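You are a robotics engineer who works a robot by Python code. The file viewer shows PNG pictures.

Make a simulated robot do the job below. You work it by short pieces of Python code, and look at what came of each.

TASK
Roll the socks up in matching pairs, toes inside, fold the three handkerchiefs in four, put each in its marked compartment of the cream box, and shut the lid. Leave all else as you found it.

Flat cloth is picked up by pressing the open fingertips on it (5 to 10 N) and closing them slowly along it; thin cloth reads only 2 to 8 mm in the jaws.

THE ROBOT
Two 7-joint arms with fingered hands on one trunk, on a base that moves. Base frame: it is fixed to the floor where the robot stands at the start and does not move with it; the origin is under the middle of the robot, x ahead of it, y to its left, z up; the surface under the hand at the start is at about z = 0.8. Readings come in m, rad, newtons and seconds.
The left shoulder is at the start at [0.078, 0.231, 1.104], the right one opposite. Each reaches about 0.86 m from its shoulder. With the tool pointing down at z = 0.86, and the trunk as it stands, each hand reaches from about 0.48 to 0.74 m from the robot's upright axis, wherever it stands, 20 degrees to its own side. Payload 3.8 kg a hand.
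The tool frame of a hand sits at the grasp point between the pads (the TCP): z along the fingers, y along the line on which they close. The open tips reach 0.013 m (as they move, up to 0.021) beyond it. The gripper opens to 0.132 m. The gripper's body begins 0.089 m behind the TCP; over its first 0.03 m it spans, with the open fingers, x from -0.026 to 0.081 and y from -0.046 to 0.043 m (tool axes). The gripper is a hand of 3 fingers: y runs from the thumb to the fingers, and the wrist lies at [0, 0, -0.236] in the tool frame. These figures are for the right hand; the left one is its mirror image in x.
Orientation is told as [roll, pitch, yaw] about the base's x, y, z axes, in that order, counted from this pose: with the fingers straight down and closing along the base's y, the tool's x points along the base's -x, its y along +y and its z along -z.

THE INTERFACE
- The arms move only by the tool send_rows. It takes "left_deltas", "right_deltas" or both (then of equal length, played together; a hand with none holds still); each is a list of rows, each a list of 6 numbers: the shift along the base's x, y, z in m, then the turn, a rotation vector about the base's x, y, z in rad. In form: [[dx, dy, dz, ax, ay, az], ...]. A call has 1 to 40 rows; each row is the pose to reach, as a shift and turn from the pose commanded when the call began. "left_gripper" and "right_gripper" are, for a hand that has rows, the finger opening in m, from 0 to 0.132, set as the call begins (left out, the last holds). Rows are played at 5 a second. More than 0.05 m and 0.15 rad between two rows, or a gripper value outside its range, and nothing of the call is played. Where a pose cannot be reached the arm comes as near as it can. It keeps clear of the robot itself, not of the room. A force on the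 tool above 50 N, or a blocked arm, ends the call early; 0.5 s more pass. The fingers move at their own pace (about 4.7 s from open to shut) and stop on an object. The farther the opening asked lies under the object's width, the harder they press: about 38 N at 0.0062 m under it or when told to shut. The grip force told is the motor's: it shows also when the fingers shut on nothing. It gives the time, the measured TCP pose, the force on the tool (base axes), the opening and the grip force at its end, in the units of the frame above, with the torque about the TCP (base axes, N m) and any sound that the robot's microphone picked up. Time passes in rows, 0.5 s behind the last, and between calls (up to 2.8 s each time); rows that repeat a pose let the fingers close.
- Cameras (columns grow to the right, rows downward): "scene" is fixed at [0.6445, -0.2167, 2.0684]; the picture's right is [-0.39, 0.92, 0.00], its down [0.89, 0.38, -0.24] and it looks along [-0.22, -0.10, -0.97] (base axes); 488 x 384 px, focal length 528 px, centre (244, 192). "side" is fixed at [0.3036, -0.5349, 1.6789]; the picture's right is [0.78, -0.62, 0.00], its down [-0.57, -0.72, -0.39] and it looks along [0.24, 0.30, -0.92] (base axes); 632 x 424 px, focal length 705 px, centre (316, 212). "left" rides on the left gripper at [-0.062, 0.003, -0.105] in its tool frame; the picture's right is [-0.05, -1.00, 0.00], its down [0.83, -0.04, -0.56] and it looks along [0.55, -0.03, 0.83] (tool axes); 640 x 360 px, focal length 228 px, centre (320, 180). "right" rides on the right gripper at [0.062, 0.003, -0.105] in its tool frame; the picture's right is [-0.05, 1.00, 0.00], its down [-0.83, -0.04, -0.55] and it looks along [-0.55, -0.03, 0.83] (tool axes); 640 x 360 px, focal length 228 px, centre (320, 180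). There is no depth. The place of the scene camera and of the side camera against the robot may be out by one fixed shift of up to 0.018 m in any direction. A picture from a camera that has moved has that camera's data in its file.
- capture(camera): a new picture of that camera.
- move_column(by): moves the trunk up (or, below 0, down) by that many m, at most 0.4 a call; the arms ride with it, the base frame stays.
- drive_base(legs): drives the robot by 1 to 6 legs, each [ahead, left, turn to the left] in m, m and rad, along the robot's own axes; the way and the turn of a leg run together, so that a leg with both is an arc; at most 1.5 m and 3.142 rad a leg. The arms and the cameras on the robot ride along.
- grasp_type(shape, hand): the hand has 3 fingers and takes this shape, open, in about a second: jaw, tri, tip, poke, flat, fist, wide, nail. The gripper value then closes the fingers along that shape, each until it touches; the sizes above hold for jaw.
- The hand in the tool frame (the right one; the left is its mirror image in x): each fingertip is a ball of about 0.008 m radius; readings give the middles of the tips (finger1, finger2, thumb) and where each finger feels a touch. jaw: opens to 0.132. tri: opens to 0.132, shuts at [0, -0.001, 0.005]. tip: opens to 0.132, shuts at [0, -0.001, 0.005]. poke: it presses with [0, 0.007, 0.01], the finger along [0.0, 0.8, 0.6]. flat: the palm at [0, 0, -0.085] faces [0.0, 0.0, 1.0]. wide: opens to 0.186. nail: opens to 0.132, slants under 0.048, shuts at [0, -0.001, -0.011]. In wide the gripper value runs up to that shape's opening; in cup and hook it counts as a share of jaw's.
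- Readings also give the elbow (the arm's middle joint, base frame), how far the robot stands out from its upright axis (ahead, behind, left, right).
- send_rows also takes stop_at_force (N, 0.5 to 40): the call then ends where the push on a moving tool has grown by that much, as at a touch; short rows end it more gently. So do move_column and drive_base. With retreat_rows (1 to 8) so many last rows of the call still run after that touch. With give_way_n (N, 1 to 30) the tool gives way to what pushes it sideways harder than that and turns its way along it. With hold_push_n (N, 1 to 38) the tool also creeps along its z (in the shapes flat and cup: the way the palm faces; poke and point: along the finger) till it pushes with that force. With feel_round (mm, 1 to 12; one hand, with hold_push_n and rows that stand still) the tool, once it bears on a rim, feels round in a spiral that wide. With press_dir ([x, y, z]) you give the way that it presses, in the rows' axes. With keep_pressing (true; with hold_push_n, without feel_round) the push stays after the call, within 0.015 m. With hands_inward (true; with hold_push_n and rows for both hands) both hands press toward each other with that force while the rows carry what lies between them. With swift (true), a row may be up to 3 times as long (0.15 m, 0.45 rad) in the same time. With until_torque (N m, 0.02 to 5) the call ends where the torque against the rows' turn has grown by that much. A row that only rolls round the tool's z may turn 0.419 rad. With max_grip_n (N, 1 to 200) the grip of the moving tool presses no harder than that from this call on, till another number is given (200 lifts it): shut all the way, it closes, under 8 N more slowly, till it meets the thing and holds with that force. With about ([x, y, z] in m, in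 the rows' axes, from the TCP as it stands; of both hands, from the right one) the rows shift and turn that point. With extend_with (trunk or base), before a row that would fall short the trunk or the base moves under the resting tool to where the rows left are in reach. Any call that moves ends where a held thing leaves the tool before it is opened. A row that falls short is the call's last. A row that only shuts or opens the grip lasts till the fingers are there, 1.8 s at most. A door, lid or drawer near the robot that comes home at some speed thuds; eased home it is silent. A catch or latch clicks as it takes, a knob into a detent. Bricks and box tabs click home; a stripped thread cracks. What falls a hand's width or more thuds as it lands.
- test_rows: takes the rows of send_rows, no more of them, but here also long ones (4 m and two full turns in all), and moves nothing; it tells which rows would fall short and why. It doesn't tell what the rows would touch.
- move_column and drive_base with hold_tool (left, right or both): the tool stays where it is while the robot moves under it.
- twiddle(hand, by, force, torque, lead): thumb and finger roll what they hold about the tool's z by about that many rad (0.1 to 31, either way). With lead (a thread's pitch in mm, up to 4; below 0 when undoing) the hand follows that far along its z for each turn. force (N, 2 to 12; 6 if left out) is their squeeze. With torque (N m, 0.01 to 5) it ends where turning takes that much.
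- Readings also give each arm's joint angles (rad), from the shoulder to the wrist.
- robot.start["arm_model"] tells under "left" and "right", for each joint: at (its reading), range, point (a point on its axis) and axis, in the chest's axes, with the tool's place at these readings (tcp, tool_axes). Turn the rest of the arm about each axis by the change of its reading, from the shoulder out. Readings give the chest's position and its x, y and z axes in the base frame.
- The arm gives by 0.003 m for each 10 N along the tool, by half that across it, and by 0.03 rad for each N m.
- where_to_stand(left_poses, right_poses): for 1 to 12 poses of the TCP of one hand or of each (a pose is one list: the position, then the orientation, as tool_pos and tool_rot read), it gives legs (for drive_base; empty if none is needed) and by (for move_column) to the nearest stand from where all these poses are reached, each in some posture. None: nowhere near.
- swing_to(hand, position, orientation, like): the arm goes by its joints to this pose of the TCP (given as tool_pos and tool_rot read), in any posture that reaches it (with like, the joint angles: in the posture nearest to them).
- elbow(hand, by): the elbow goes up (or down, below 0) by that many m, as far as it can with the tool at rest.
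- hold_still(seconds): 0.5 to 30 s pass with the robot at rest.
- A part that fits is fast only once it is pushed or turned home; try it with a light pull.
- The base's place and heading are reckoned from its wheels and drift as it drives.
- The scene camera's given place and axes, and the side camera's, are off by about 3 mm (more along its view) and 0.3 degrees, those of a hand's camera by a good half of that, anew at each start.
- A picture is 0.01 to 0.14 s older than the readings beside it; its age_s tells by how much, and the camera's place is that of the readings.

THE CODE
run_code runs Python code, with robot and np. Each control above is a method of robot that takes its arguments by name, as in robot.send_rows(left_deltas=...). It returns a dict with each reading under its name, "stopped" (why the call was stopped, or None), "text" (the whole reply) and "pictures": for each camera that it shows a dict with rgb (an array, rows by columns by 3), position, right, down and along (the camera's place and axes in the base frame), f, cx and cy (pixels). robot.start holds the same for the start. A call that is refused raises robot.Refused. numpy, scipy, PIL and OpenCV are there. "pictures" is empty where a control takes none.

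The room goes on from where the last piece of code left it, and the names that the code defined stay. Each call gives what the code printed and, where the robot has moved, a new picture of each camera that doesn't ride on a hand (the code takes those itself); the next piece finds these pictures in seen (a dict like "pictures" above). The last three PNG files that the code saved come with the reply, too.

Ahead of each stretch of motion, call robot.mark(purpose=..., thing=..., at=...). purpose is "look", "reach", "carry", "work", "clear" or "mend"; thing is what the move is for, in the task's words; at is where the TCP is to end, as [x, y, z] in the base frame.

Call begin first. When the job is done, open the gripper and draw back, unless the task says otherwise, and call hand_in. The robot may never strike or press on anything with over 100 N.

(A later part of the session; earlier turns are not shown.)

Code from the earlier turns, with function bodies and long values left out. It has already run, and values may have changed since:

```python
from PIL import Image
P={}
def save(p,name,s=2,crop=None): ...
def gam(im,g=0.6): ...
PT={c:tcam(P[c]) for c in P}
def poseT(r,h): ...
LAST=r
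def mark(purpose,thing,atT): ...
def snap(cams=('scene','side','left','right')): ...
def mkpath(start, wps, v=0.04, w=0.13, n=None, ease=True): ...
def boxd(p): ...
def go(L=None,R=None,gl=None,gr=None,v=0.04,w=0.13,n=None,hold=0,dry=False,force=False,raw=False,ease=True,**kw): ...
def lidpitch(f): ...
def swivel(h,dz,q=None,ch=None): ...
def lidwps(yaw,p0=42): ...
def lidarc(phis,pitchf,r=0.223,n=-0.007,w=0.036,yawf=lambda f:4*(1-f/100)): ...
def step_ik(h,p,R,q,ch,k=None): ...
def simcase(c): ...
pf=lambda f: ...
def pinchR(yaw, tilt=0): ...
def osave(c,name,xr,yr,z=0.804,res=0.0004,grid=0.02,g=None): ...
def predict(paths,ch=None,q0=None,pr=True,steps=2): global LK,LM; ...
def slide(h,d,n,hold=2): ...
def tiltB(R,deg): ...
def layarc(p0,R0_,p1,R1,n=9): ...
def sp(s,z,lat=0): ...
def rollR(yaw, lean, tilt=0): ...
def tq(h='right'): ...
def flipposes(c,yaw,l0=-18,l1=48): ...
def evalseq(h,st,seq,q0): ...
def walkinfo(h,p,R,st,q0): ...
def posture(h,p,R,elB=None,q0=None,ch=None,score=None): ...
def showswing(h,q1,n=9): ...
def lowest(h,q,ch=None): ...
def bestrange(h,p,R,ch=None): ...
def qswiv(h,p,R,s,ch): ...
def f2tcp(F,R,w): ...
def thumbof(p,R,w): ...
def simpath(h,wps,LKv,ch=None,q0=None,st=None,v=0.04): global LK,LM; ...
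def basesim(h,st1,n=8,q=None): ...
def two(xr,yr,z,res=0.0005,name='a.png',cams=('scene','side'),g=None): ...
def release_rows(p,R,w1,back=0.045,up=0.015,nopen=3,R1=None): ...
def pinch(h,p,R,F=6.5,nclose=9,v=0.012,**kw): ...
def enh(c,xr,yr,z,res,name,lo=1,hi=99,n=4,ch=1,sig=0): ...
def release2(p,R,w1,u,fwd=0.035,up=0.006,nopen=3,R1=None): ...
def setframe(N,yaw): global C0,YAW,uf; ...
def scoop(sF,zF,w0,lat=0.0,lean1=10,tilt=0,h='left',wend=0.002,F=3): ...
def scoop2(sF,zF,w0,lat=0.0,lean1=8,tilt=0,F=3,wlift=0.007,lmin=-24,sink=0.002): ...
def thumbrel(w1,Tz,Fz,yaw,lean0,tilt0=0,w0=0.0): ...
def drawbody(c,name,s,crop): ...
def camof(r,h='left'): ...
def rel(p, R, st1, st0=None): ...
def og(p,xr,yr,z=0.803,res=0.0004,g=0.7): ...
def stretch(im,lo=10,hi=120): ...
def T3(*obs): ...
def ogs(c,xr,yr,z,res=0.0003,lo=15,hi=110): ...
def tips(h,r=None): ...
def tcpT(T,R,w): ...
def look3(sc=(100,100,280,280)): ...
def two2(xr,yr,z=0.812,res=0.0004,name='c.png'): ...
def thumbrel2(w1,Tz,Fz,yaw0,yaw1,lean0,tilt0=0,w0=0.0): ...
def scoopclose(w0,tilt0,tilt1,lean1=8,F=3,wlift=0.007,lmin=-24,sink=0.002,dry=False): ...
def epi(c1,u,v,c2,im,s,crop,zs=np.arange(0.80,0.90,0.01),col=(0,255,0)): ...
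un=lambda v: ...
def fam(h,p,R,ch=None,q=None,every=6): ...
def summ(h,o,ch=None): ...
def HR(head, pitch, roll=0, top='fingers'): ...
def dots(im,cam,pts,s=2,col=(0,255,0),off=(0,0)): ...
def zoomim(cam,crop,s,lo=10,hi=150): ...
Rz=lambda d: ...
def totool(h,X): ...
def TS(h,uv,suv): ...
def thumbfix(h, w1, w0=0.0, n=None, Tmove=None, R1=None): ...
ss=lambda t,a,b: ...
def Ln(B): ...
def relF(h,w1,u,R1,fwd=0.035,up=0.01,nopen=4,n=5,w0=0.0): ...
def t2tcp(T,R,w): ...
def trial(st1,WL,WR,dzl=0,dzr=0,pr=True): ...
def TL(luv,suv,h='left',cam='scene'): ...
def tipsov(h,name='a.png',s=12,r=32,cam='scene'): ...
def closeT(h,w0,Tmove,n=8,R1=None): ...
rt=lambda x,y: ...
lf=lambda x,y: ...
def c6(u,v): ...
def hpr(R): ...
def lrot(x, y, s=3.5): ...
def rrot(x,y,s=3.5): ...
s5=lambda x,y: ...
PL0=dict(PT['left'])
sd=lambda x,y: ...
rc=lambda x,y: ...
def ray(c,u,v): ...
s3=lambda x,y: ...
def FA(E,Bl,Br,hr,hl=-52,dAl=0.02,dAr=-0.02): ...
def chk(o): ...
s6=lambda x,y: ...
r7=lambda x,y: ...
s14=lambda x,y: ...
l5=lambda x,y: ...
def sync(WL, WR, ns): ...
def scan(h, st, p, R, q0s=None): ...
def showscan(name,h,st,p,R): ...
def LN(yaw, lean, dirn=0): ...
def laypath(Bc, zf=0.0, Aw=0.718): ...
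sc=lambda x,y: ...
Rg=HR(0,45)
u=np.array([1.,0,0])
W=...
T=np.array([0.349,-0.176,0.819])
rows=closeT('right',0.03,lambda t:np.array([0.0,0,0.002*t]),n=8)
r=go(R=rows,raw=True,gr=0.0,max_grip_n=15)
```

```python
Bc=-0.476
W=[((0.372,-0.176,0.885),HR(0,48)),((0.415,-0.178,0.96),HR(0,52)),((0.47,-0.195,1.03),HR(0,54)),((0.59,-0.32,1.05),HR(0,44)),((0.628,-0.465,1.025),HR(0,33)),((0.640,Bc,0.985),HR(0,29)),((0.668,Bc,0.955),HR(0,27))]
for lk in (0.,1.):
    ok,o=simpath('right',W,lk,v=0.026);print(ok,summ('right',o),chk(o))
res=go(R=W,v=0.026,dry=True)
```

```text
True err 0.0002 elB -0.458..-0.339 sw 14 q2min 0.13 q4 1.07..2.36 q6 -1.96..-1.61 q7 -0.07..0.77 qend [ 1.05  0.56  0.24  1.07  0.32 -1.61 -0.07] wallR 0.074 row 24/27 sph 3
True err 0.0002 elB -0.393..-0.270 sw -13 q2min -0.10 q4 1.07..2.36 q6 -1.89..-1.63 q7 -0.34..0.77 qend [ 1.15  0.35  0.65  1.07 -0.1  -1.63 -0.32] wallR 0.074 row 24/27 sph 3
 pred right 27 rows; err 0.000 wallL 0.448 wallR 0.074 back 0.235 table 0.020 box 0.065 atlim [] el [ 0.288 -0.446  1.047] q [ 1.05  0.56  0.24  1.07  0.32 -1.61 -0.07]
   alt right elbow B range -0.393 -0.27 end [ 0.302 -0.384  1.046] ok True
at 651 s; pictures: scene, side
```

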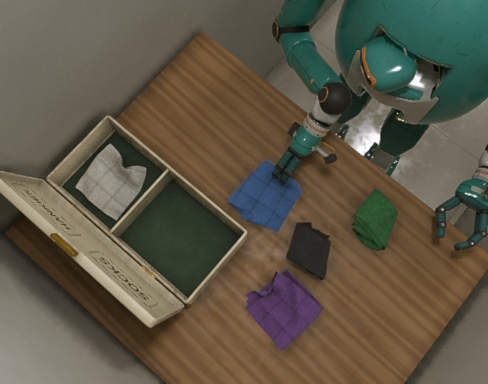

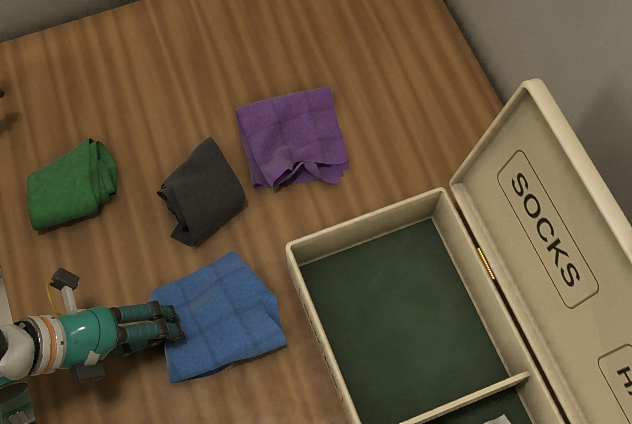

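```python
Bc=-0.484
W=[((0.372,-0.176,0.885),HR(0,48)),((0.415,-0.178,0.96),HR(0,52)),((0.47,-0.195,1.03),HR(0,54)),((0.585,-0.33,1.05),HR(0,44)),((0.625,-0.475,1.03),HR(0,33))]
mark('carry','blue handkerchief',(0.592,Bc,0.84))
r=go(R=W,v=0.026);print(tips('right'))
snap();Image.fromarray(ogs('scene',(0.49,0.78),(-0.61,-0.31),0.90,0.0003,10,200)).save('a.png');save(stretch(P['right']['rgb'],10,180),'b.png',2)
```

```text
pred right 23 rows; err 0.000 wallL 0.448 wallR 0.073 back 0.288 table 0.020 box 0.118 atlim [] el [ 0.273 -0.462  1.03 ] q [ 0.97  0.58  0.3   1.45  0.36 -1.81 -0.01]
   alt right elbow B range -0.392 -0.273 end [ 0.294 -0.379  1.03 ] ok True
t 656.3 stand [-0.034 -0.113  5.727] stopped: None
  L p [0.2355 0.2193 0.8852] z [ 0.99  0.12 -0.05] y [-0.12  0.99  0.01] w 0.0320 gf 0.0 F [ 0.7 -0.6  1.1] el [-0.291  0.151  0.95 ] q [-0.7   0.2  -0.04  2.33  0.31  0.03  1.45]
  R p [ 0.6253 -0.4756  1.0298] z [ 0.54  0.   -0.84] y [ 0.84 -0.    0.54] w 0.0000 gf 15.1 F [-1.   0.5 -0.5] el [ 0.272 -0.465  1.032] q [ 0.97  0.6   0.29  1.44  0.38 -1.81  0.  ]
   > right joints allow a turn about the tool's z of: [4.014, -3.491]
   > stops so far: 2
['right_fingertips: [[0.0114, 0.0051, 0.007], [-0.0115, 0.0053, 0.0057], [0.0002, -0.0077, 0.0045]]']
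at 657 s; pictures: scene, side, a.png, b.png
```

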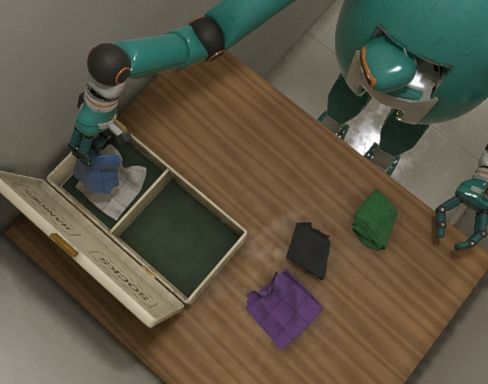

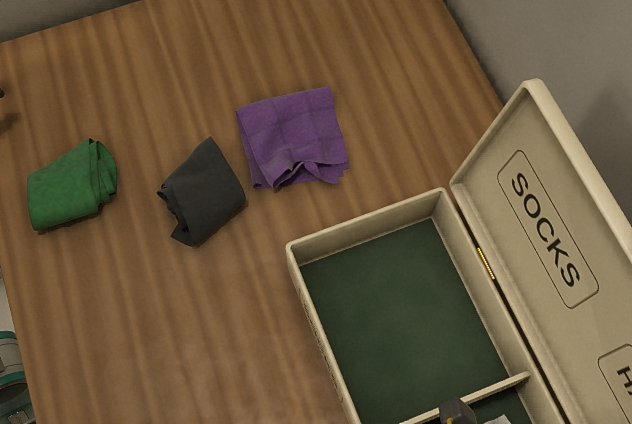

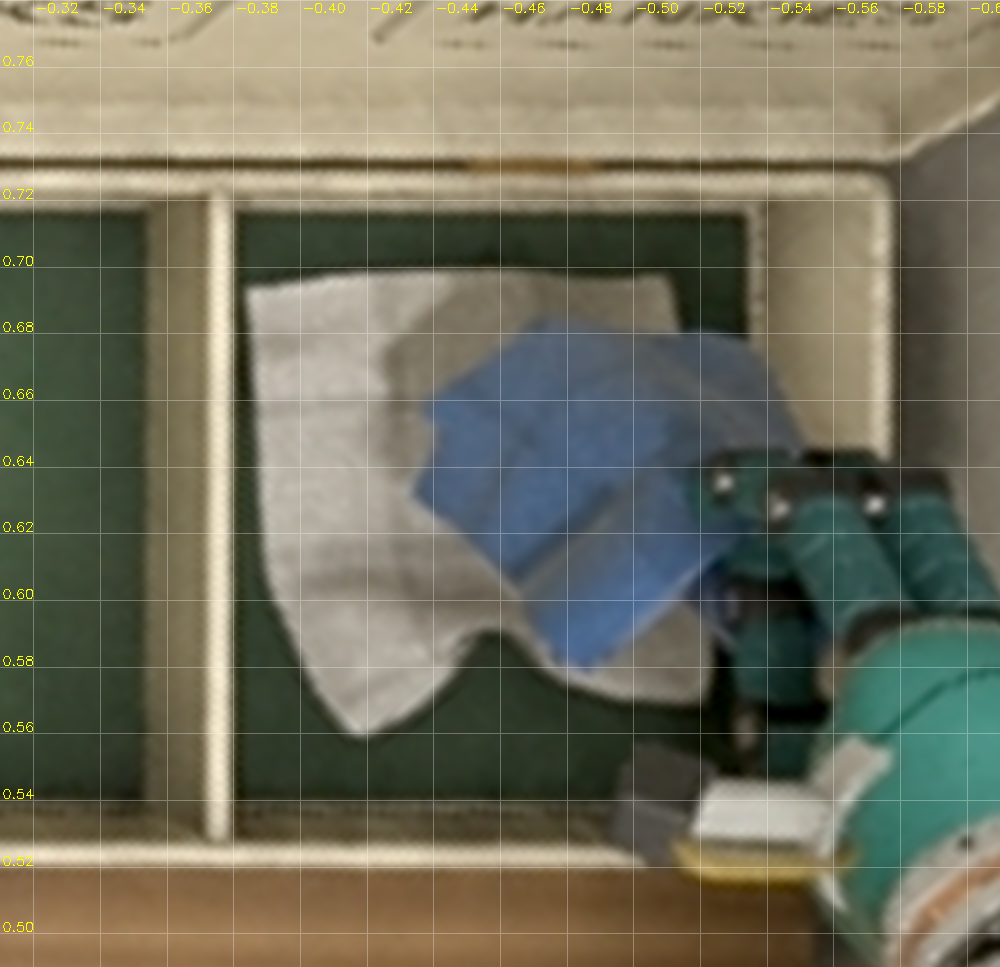

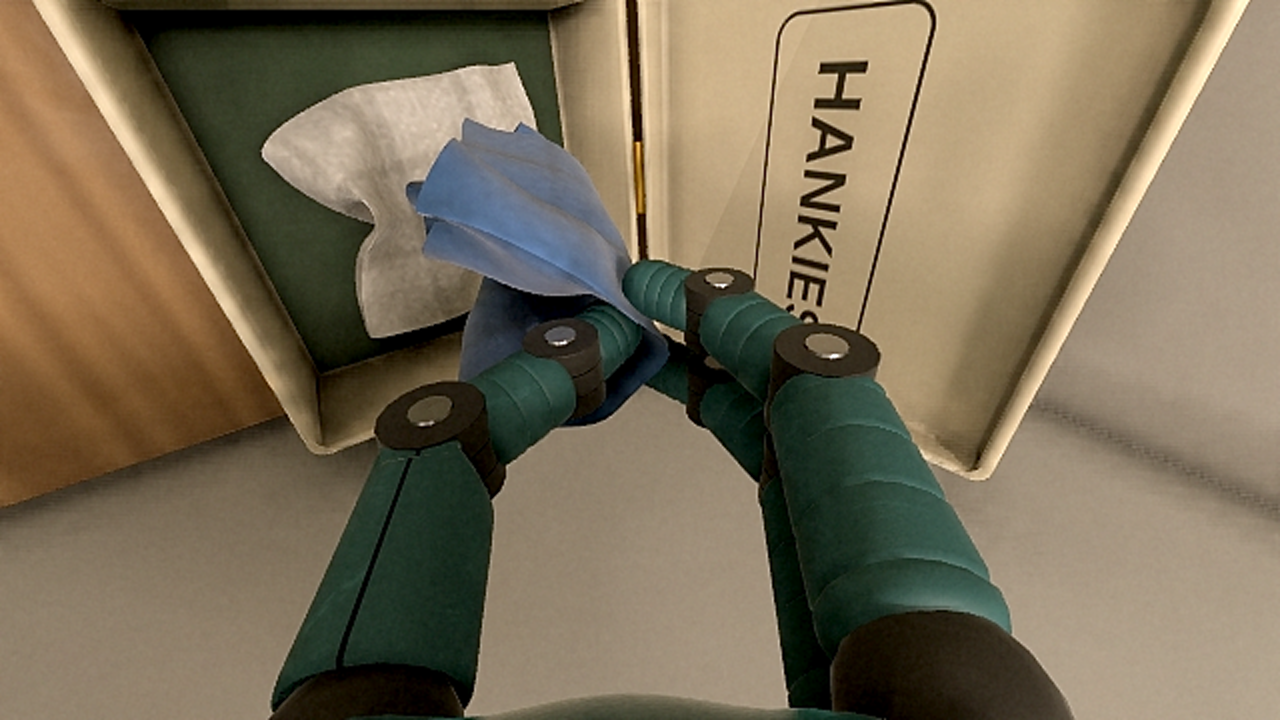

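```python
W=[((0.638,Bc,0.992),HR(0,35)),((0.68,Bc,0.962),HR(0,42)),((0.675,Bc,0.942),HR(0,42)),((0.638,Bc,0.915),HR(0,36)),((0.610,Bc,0.882),HR(0,26)),((0.597,Bc,0.858),HR(0,19)),((0.591,Bc,0.843),HR(0,15))]
r=go(R=W,v=0.014,force=True);print(tips('right'))
snap();Image.fromarray(ogs('scene',(0.49,0.78),(-0.61,-0.31),0.83,0.0003,10,200)).save('a.png');save(stretch(P['right']['rgb'],10,180),'b.png',2)
```

```text
pred right 19 rows; err 0.000 wallL 0.703 wallR 0.066 back 0.247 table 0.100 box 0.014 atlim [] el [ 0.244 -0.458  0.986] q [ 0.83  0.52  0.23  1.17  0.35 -1.69 -0.06]
t 662.3 stand [-0.034 -0.113  5.727] stopped: None
  L p [0.2356 0.2194 0.8851] z [ 0.99  0.12 -0.05] y [-0.12  0.99  0.01] w 0.0320 gf 0.1 F [ 0.8 -0.4  0.9] el [-0.29   0.15   0.949] q [-0.7   0.2  -0.04  2.33  0.31  0.03  1.45]
  R p [ 0.5912 -0.4836  0.844 ] z [ 0.26 -0.   -0.97] y [0.97 0.   0.26] w 0.0000 gf 15.1 F [-0.9  0.2  0. ] el [ 0.244 -0.459  0.986] q [ 0.83  0.52  0.22  1.18  0.35 -1.69 -0.05]
   > right joints allow a turn about the tool's z of: [3.84, -3.316]
   > stops so far: 2
['right_fingertips: [[0.0114, 0.0051, 0.007], [-0.0115, 0.0053, 0.0057], [0.0002, -0.0077, 0.0045]]']
at 662 s; pictures: scene, side, a.png, b.png
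```

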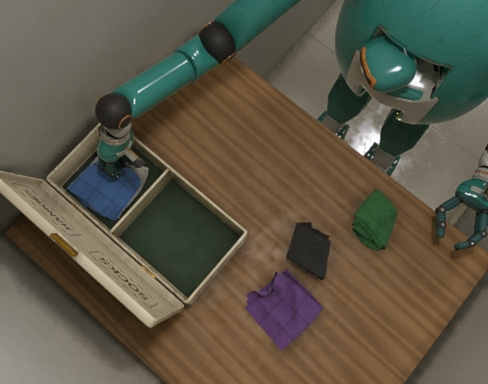

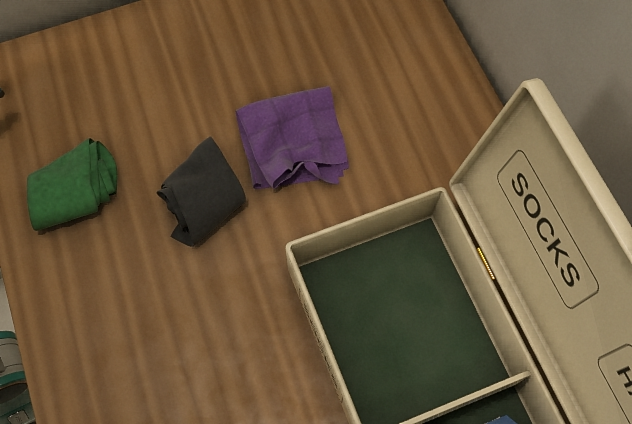

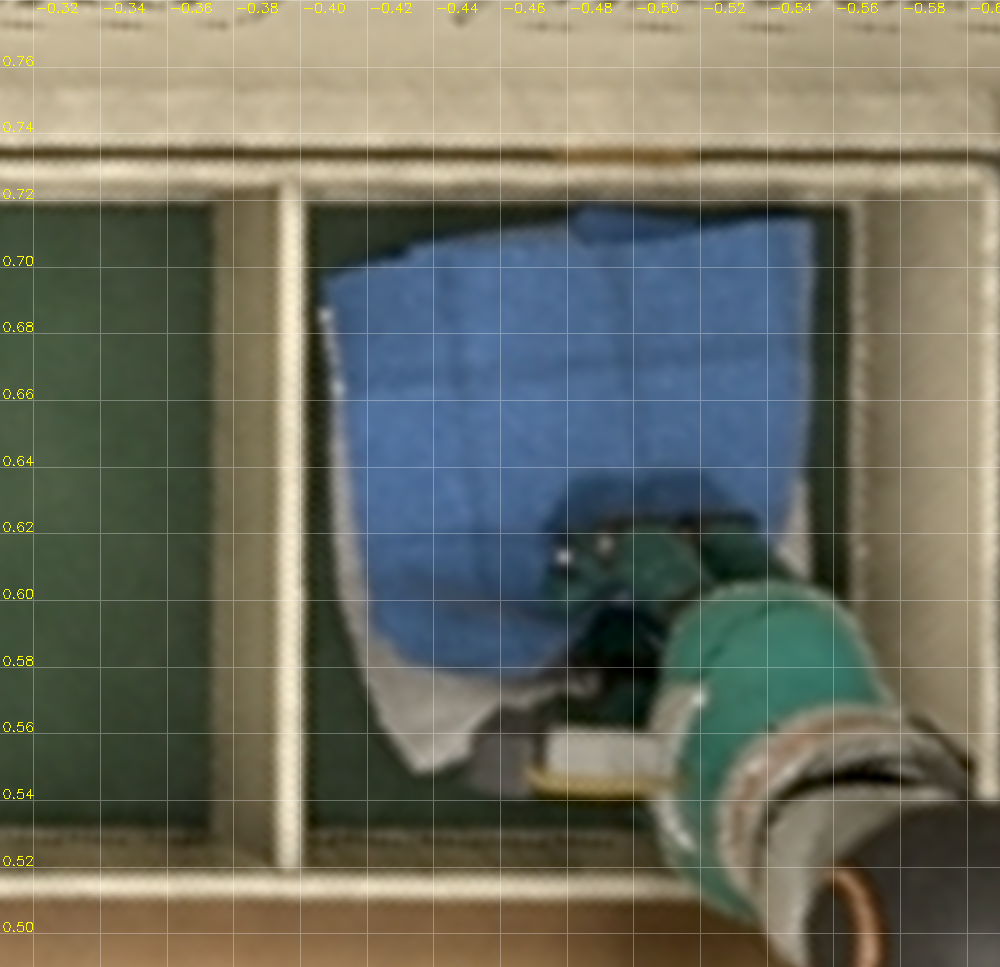

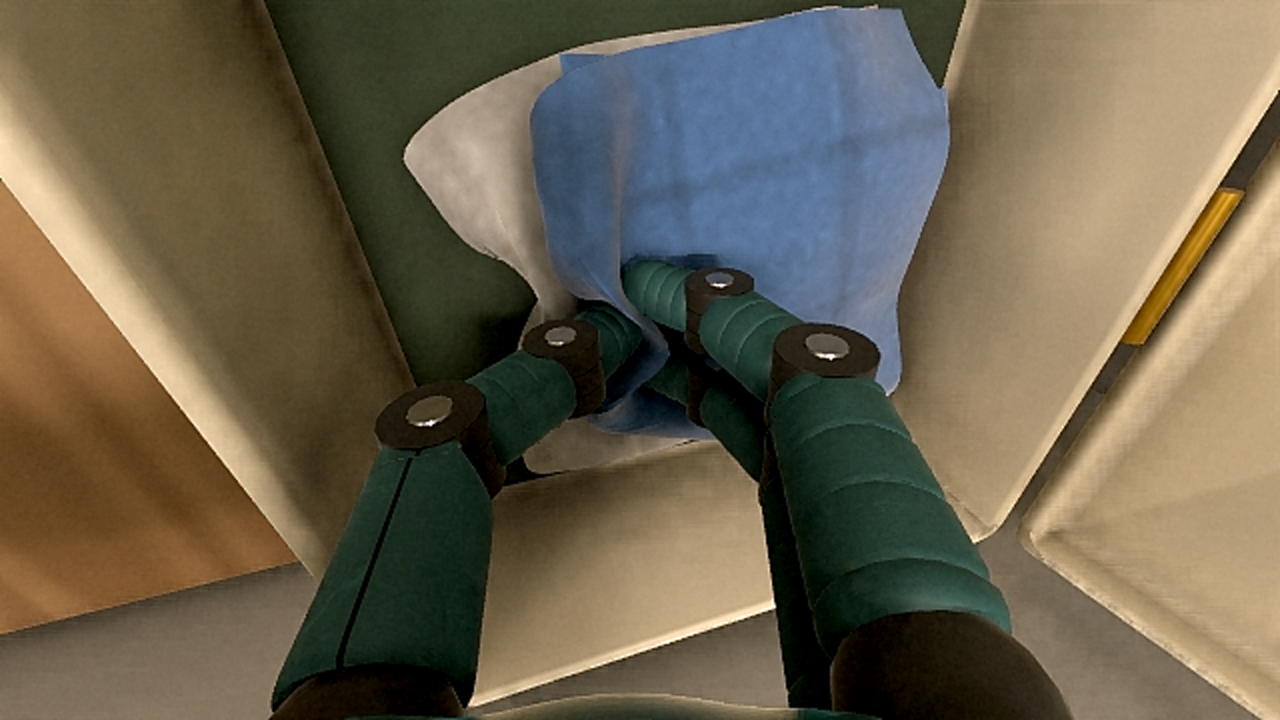

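```python
st=(np.array([0.588,Bc,0.833]),HR(0,12))
r=go(R=[st],n=2,force=True)
rows=thumbfix('right',0.026,n=5,Tmove=lambda t:np.array([-0.003,0,0.0])*t)
rows+=mkpath(rows[-1],[(rows[-1][0]+[-0.002,0,0.04],HR(0,10)),((0.598,-0.455,0.935),HR(0,16))],0.02,0.1)
mark('clear','blue handkerchief',rows[-1][0])
r=go(R=rows,raw=True,gr=0.026,force=True)
snap();Image.fromarray(ogs('scene',(0.49,0.78),(-0.61,-0.31),0.83,0.0003,10,200)).save('a.png');save(stretch(P['right']['rgb'],10,180),'b.png',2)
```

```text
pred right 2 rows; err 0.000 wallL 0.703 wallR 0.066 back 0.288 table 0.092 box 0.006 atlim [] el [ 0.25  -0.457  0.993] q [ 0.86  0.53  0.21  1.1   0.35 -1.7  -0.06]
t 663.2 stand [-0.034 -0.113  5.727] stopped: None
  L p [0.2355 0.2193 0.8852] z [ 0.99  0.12 -0.05] y [-0.12  0.99  0.01] w 0.0320 gf 0.2 F [ 0.7 -0.5  1. ] el [-0.29   0.15   0.949] q [-0.7   0.2  -0.04  2.33  0.31  0.03  1.45]
  R p [ 0.5877 -0.4837  0.8337] z [ 0.2   0.01 -0.98] y [0.98 0.   0.2 ] w 0.0000 gf 15.1 F [-0.7  0.3  0.2] el [ 0.251 -0.457  0.994] q [ 0.86  0.53  0.21  1.1   0.36 -1.7  -0.06]
   > right joints allow a turn about the tool's z of: [3.665, -3.316]
   > stops so far: 2
 pred right 12 rows; err 0.000 wallL 0.700 wallR 0.065 back 0.277 table 0.093 box 0.007 atlim [] el [ 0.271 -0.45   1.018] q [ 0.96  0.54  0.21  1.27  0.35 -1.89  0.02]
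   alt right elbow B range -0.462 -0.454 end [ 0.268 -0.462  1.023] ok True
t 666.1 stand [-0.034 -0.113  5.727] stopped: None
  L p [0.2356 0.2194 0.8851] z [ 0.99  0.12 -0.05] y [-0.12  0.99  0.01] w 0.0320 gf 0.0 F [ 0.9 -0.6  1. ] el [-0.29   0.15   0.949] q [-0.7   0.2  -0.04  2.33  0.31  0.03  1.45]
  R p [ 0.5987 -0.4547  0.934 ] z [ 0.27 -0.   -0.96] y [ 0.96 -0.    0.27] w 0.0275 gf 0.0 F [-0.9  0.3 -0.2] el [ 0.27  -0.45   1.019] q [ 0.96  0.54  0.2   1.27  0.36 -1.88  0.02]
   > right joints allow a turn about the tool's z of: [3.665, -3.316]
   > stops so far: 2
at 666 s; pictures: scene, side, a.png, b.png
```

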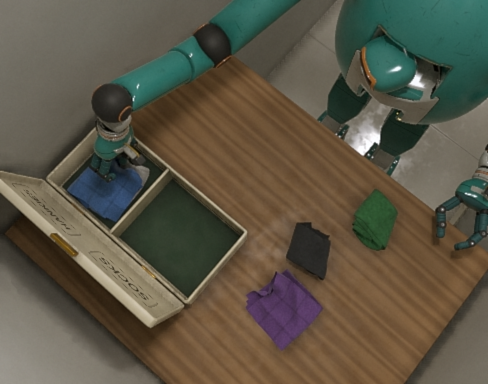

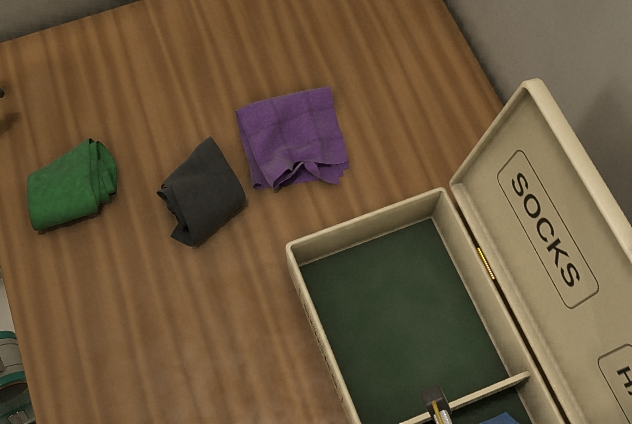

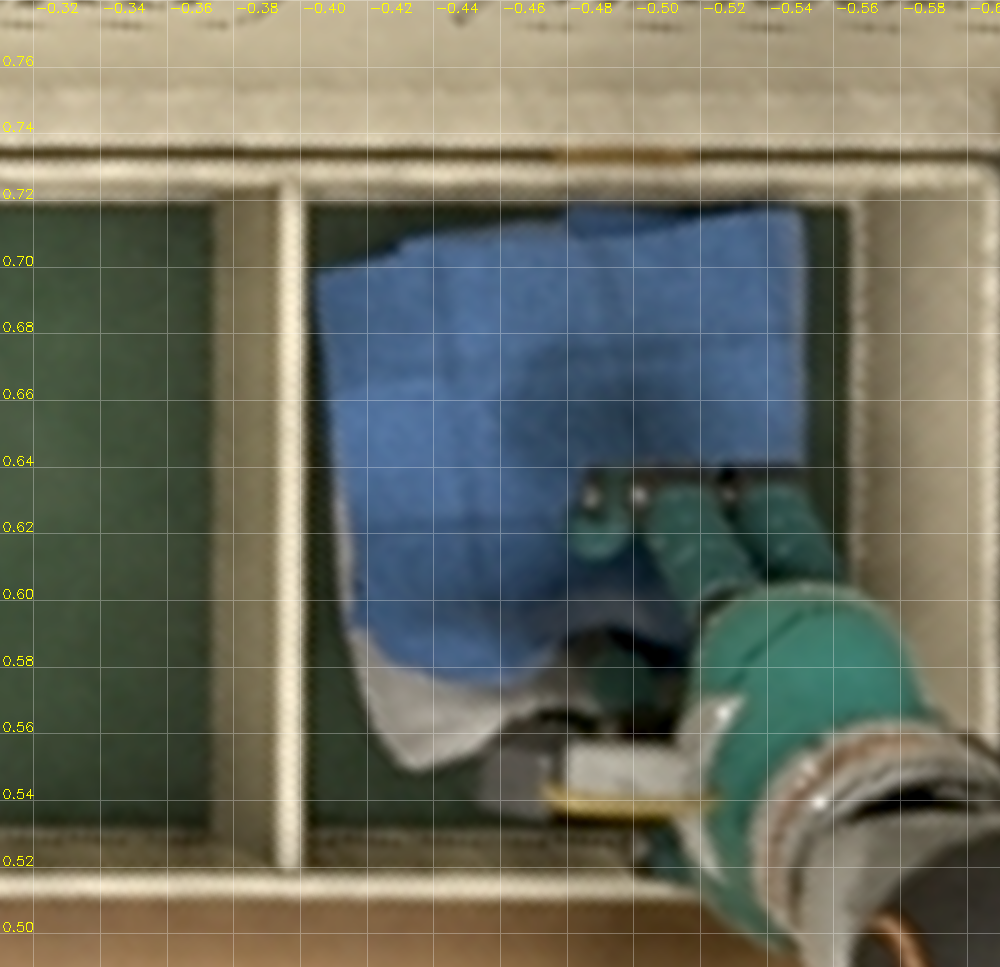

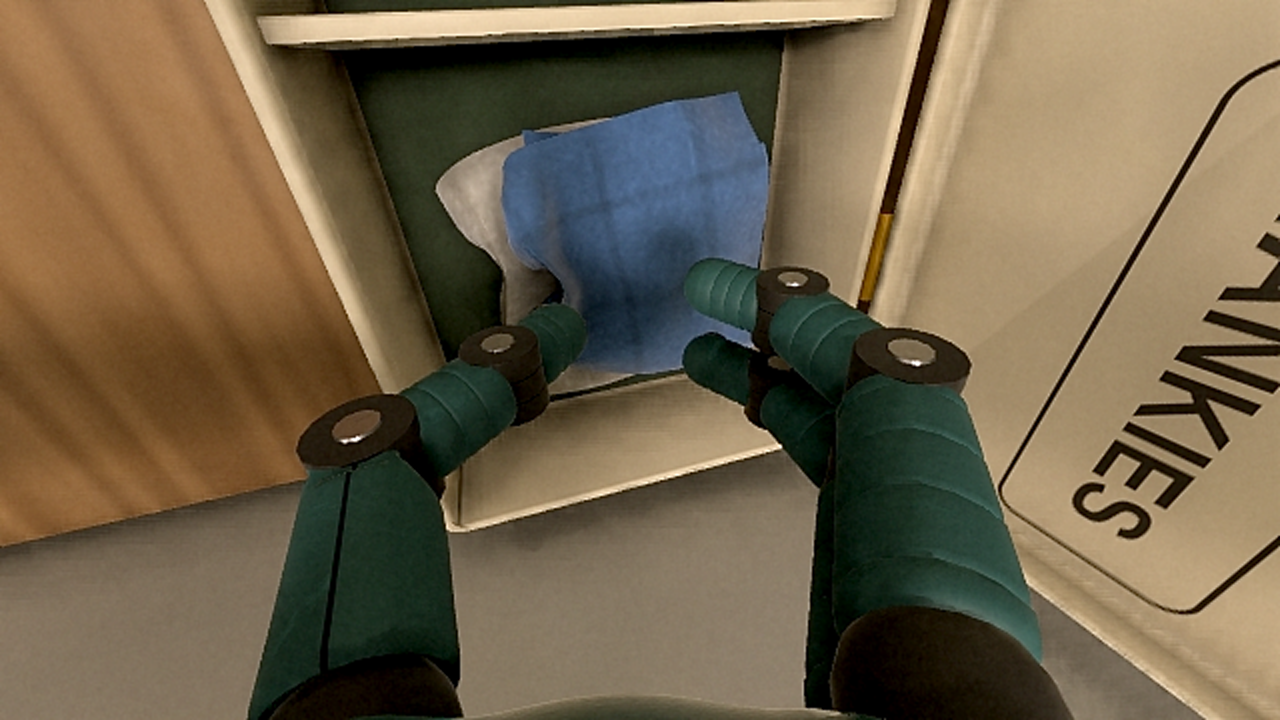

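```python
two((0.19,0.54),(-0.10,0.16),0.83,0.0005,'a.png',g=0.7)
save(gam(P['left']['rgb'],0.7),'b.png',4,(360,70,640,330))
save(gam(PL0['rgb'],0.7),'c.png',4,(310,130,640,360))
```

```text
at 666 s; pictures: a.png, b.png, c.png
```

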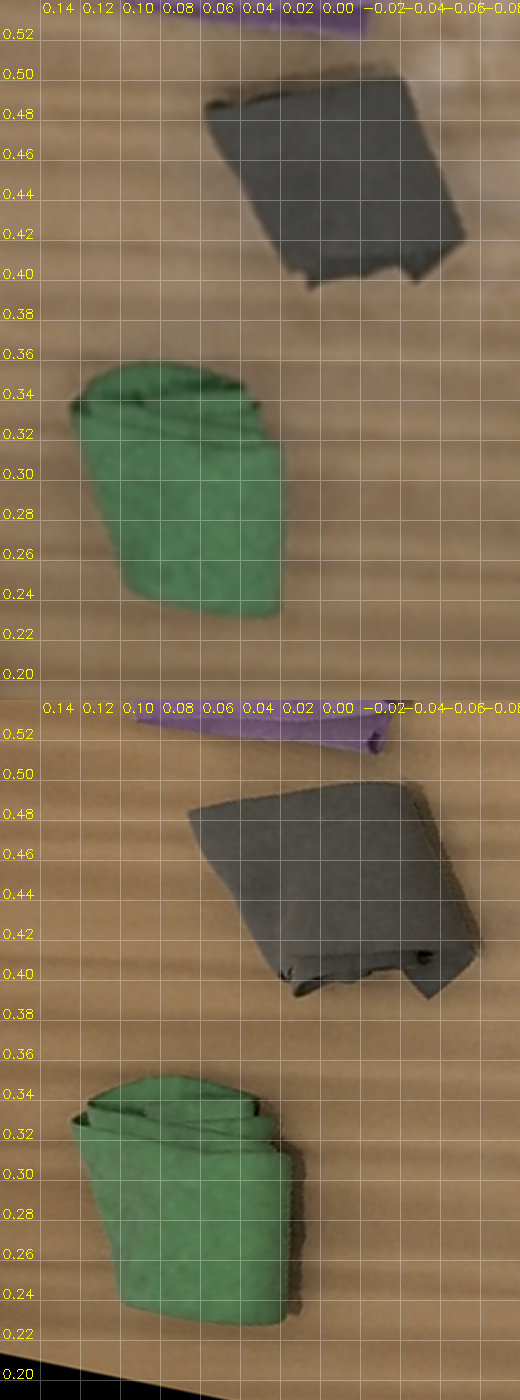

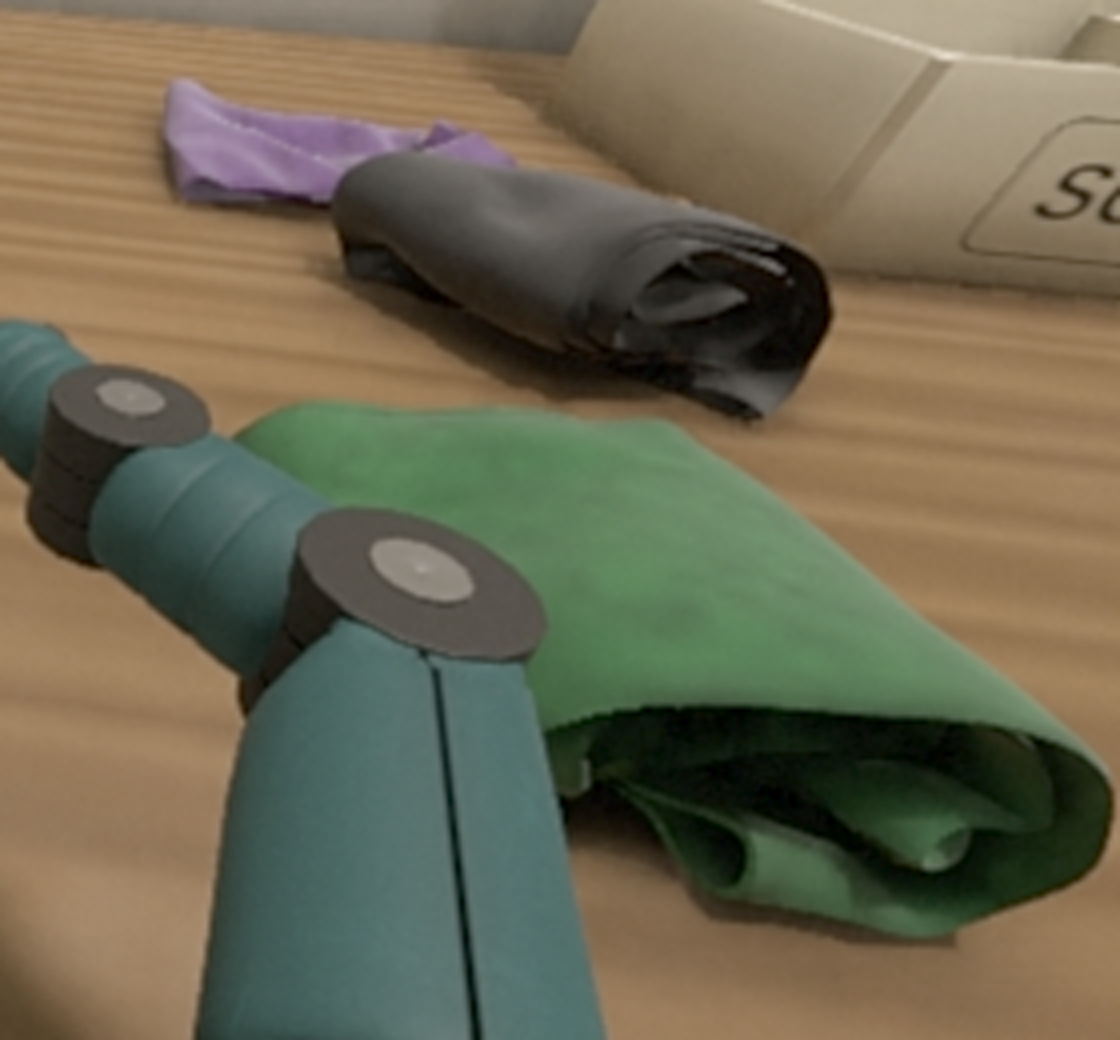

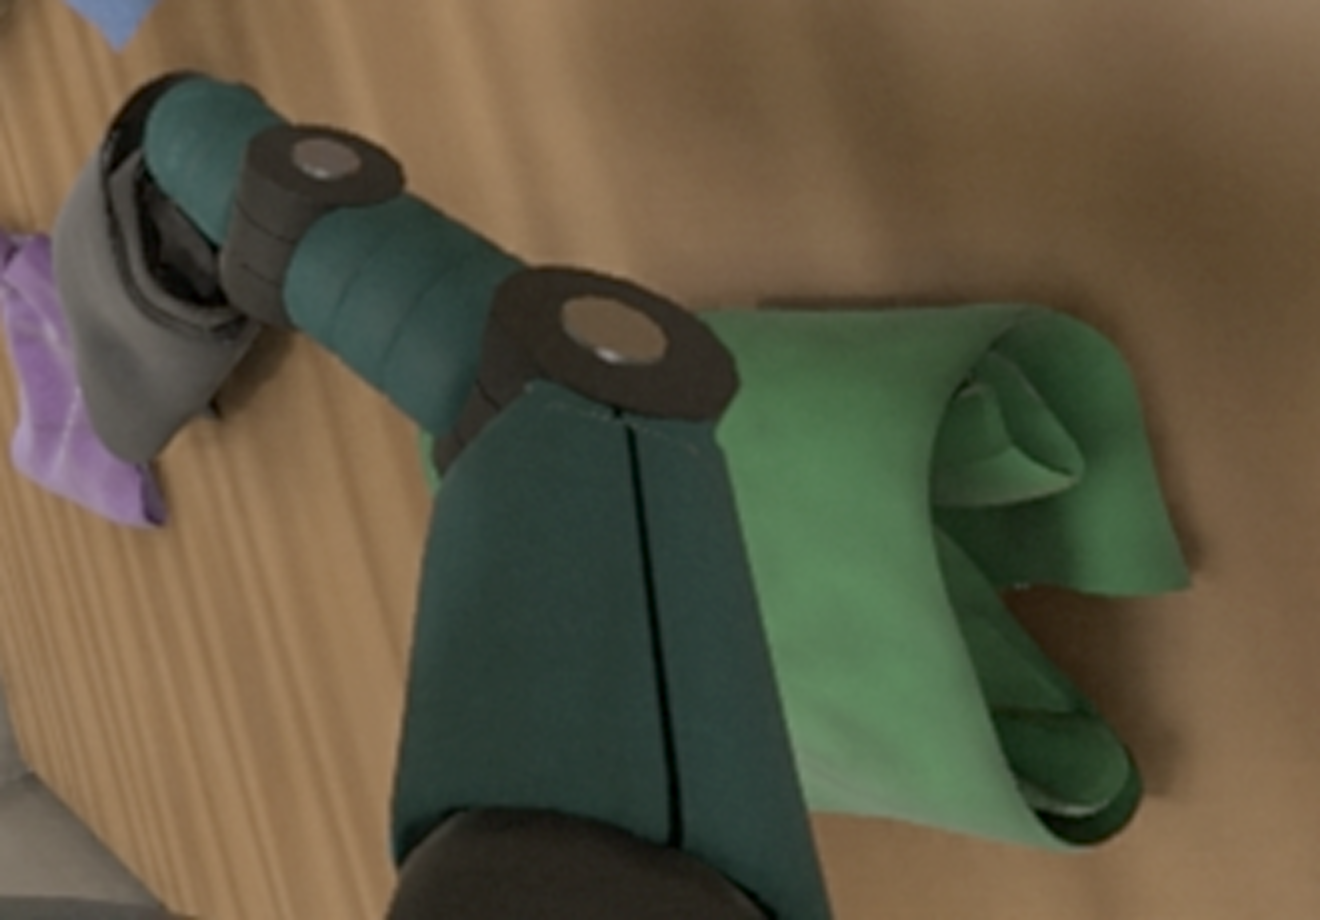

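```python
G=np.array([0.282,0.071,0.815])
for W in ([((0.55,-0.22,0.96),LN(35,14,10)),((0.39,0.02,0.915),LN(78,6,40)),(G+[0.004,0,0.05],HR(96,0)),(G,HR(97,0))],
          [((0.56,-0.20,0.955),LN(40,14,10)),((0.40,0.045,0.90),LN(80,4,40)),(G+[0.008,0,0.05],HR(96,0)),(G,HR(97,0))]):
    for lk in (0.,1.):
        ok,o=simpath('right',W,lk,v=0.035);print(ok,summ('right',o),chk(o),o[-1][2][3].round(3))
    go(R=W,v=0.035,dry=True)
```

```text
True err 0.0001 elB -0.444..-0.210 sw 42 q2min -0.11 q4 1.29..1.49 q6 -1.99..-1.85 q7 -0.22..0.07 qend [ 1.09 -0.11 -0.96  1.38  0.74 -1.85 -0.22] wallR 0.091 row 0/22 sph 5 [ 0.235 -0.218  0.99 ]
True err 0.0001 elB -0.449..-0.226 sw 66 q2min 0.01 q4 1.29..1.49 q6 -1.95..-1.64 q7 -0.04..0.19 qend [ 1.31  0.01 -1.21  1.38  1.07 -1.64 -0.04] wallR 0.086 row 0/22 sph 5 [ 0.279 -0.228  1.046]
 pred right 22 rows; err 0.000 wallL 0.234 wallR 0.091 back 0.286 table 0.076 box 0.109 atlim [np.int64(6)] el [ 0.235 -0.218  0.99 ] q [ 1.09 -0.11 -0.96  1.38  0.74 -1.85 -0.22]
   alt right elbow B range -0.449 -0.226 end [ 0.279 -0.228  1.046] ok True
True err 0.0001 elB -0.444..-0.206 sw 39 q2min -0.14 q4 1.24..1.41 q6 -1.99..-1.88 q7 -0.26..0.01 qend [ 1.05 -0.13 -0.92  1.38  0.68 -1.88 -0.25] wallR 0.091 row 0/23 sph 5 [ 0.226 -0.215  0.982]
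True err 0.0001 elB -0.449..-0.225 sw 63 q2min 0.00 q4 1.25..1.42 q6 -1.93..-1.67 q7 -0.06..0.08 qend [ 1.28  0.   -1.17  1.38  1.04 -1.67 -0.06] wallR 0.086 row 0/23 sph 5 [ 0.274 -0.228  1.038]
 pred right 23 rows; err 0.000 wallL 0.234 wallR 0.091 back 0.285 table 0.076 box 0.109 atlim [np.int64(6)] el [ 0.226 -0.215  0.982] q [ 1.05 -0.13 -0.92  1.38  0.68 -1.88 -0.25]
   alt right elbow B range -0.449 -0.225 end [ 0.274 -0.228  1.038] ok True
at 666 s; pictures: scene, side
```

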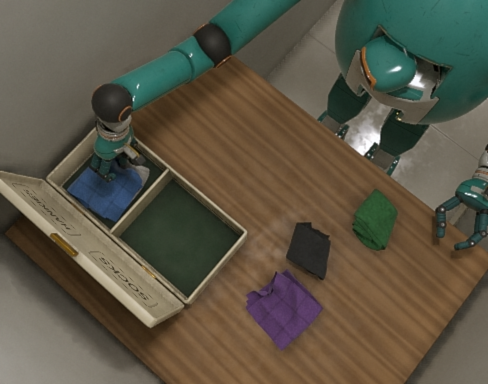

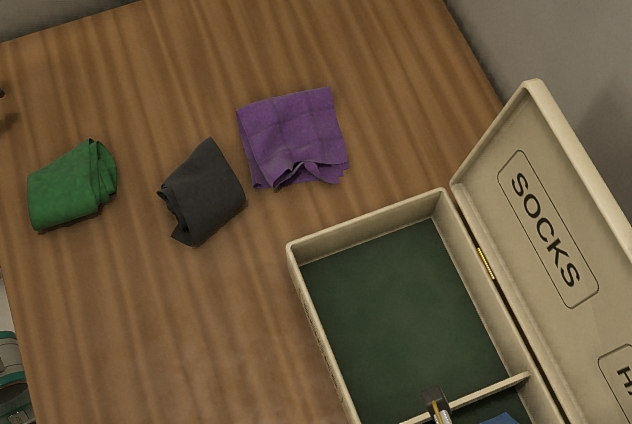

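```python
W=[((0.55,-0.22,0.96),LN(35,14,10)),((0.39,0.02,0.915),LN(78,6,40)),(G+[0.0,0,0.045],HR(97,0))]
mark('reach','green sock roll',G)
r=go(R=W,v=0.035,gr=0.118)
snap();save(gam(P['right']['rgb'],0.75),'b.png',2);tipsov('right','c.png',r=45,s=9);save(gam(P['left']['rgb'],0.7),'a.png',2)
```

```text
pred right 21 rows; err 0.000 wallL 0.234 wallR 0.091 back 0.286 table 0.121 box 0.109 atlim [np.int64(6)] el [ 0.244 -0.211  1.005] q [ 1.14 -0.11 -0.89  1.43  0.78 -1.95 -0.18]
   alt right elbow B range -0.449 -0.226 end [ 0.287 -0.226  1.063] ok True
t 670.7 stand [-0.034 -0.113  5.727] stopped: None
  L p [0.2356 0.2194 0.8852] z [ 0.99  0.12 -0.05] y [-0.12  0.99  0.01] w 0.0320 gf 0.1 F [ 0.7 -0.4  1.4] el [-0.29   0.15   0.949] q [-0.7   0.2  -0.04  2.33  0.31  0.03  1.45]
  R p [0.2821 0.071  0.8599] z [ 0.  0. -1.] y [-0.12  0.99  0.  ] w 0.1180 gf 0.1 F [-0.5  0.4  0. ] el [ 0.281 -0.226  1.052] q [ 1.32  0.01 -1.09  1.44  1.06 -1.77 -0.04]
   > right joints allow a turn about the tool's z of: [3.142, -2.967]
   > stops so far: 2
at 671 s; pictures: scene, side, b.png, c.png, a.png
```

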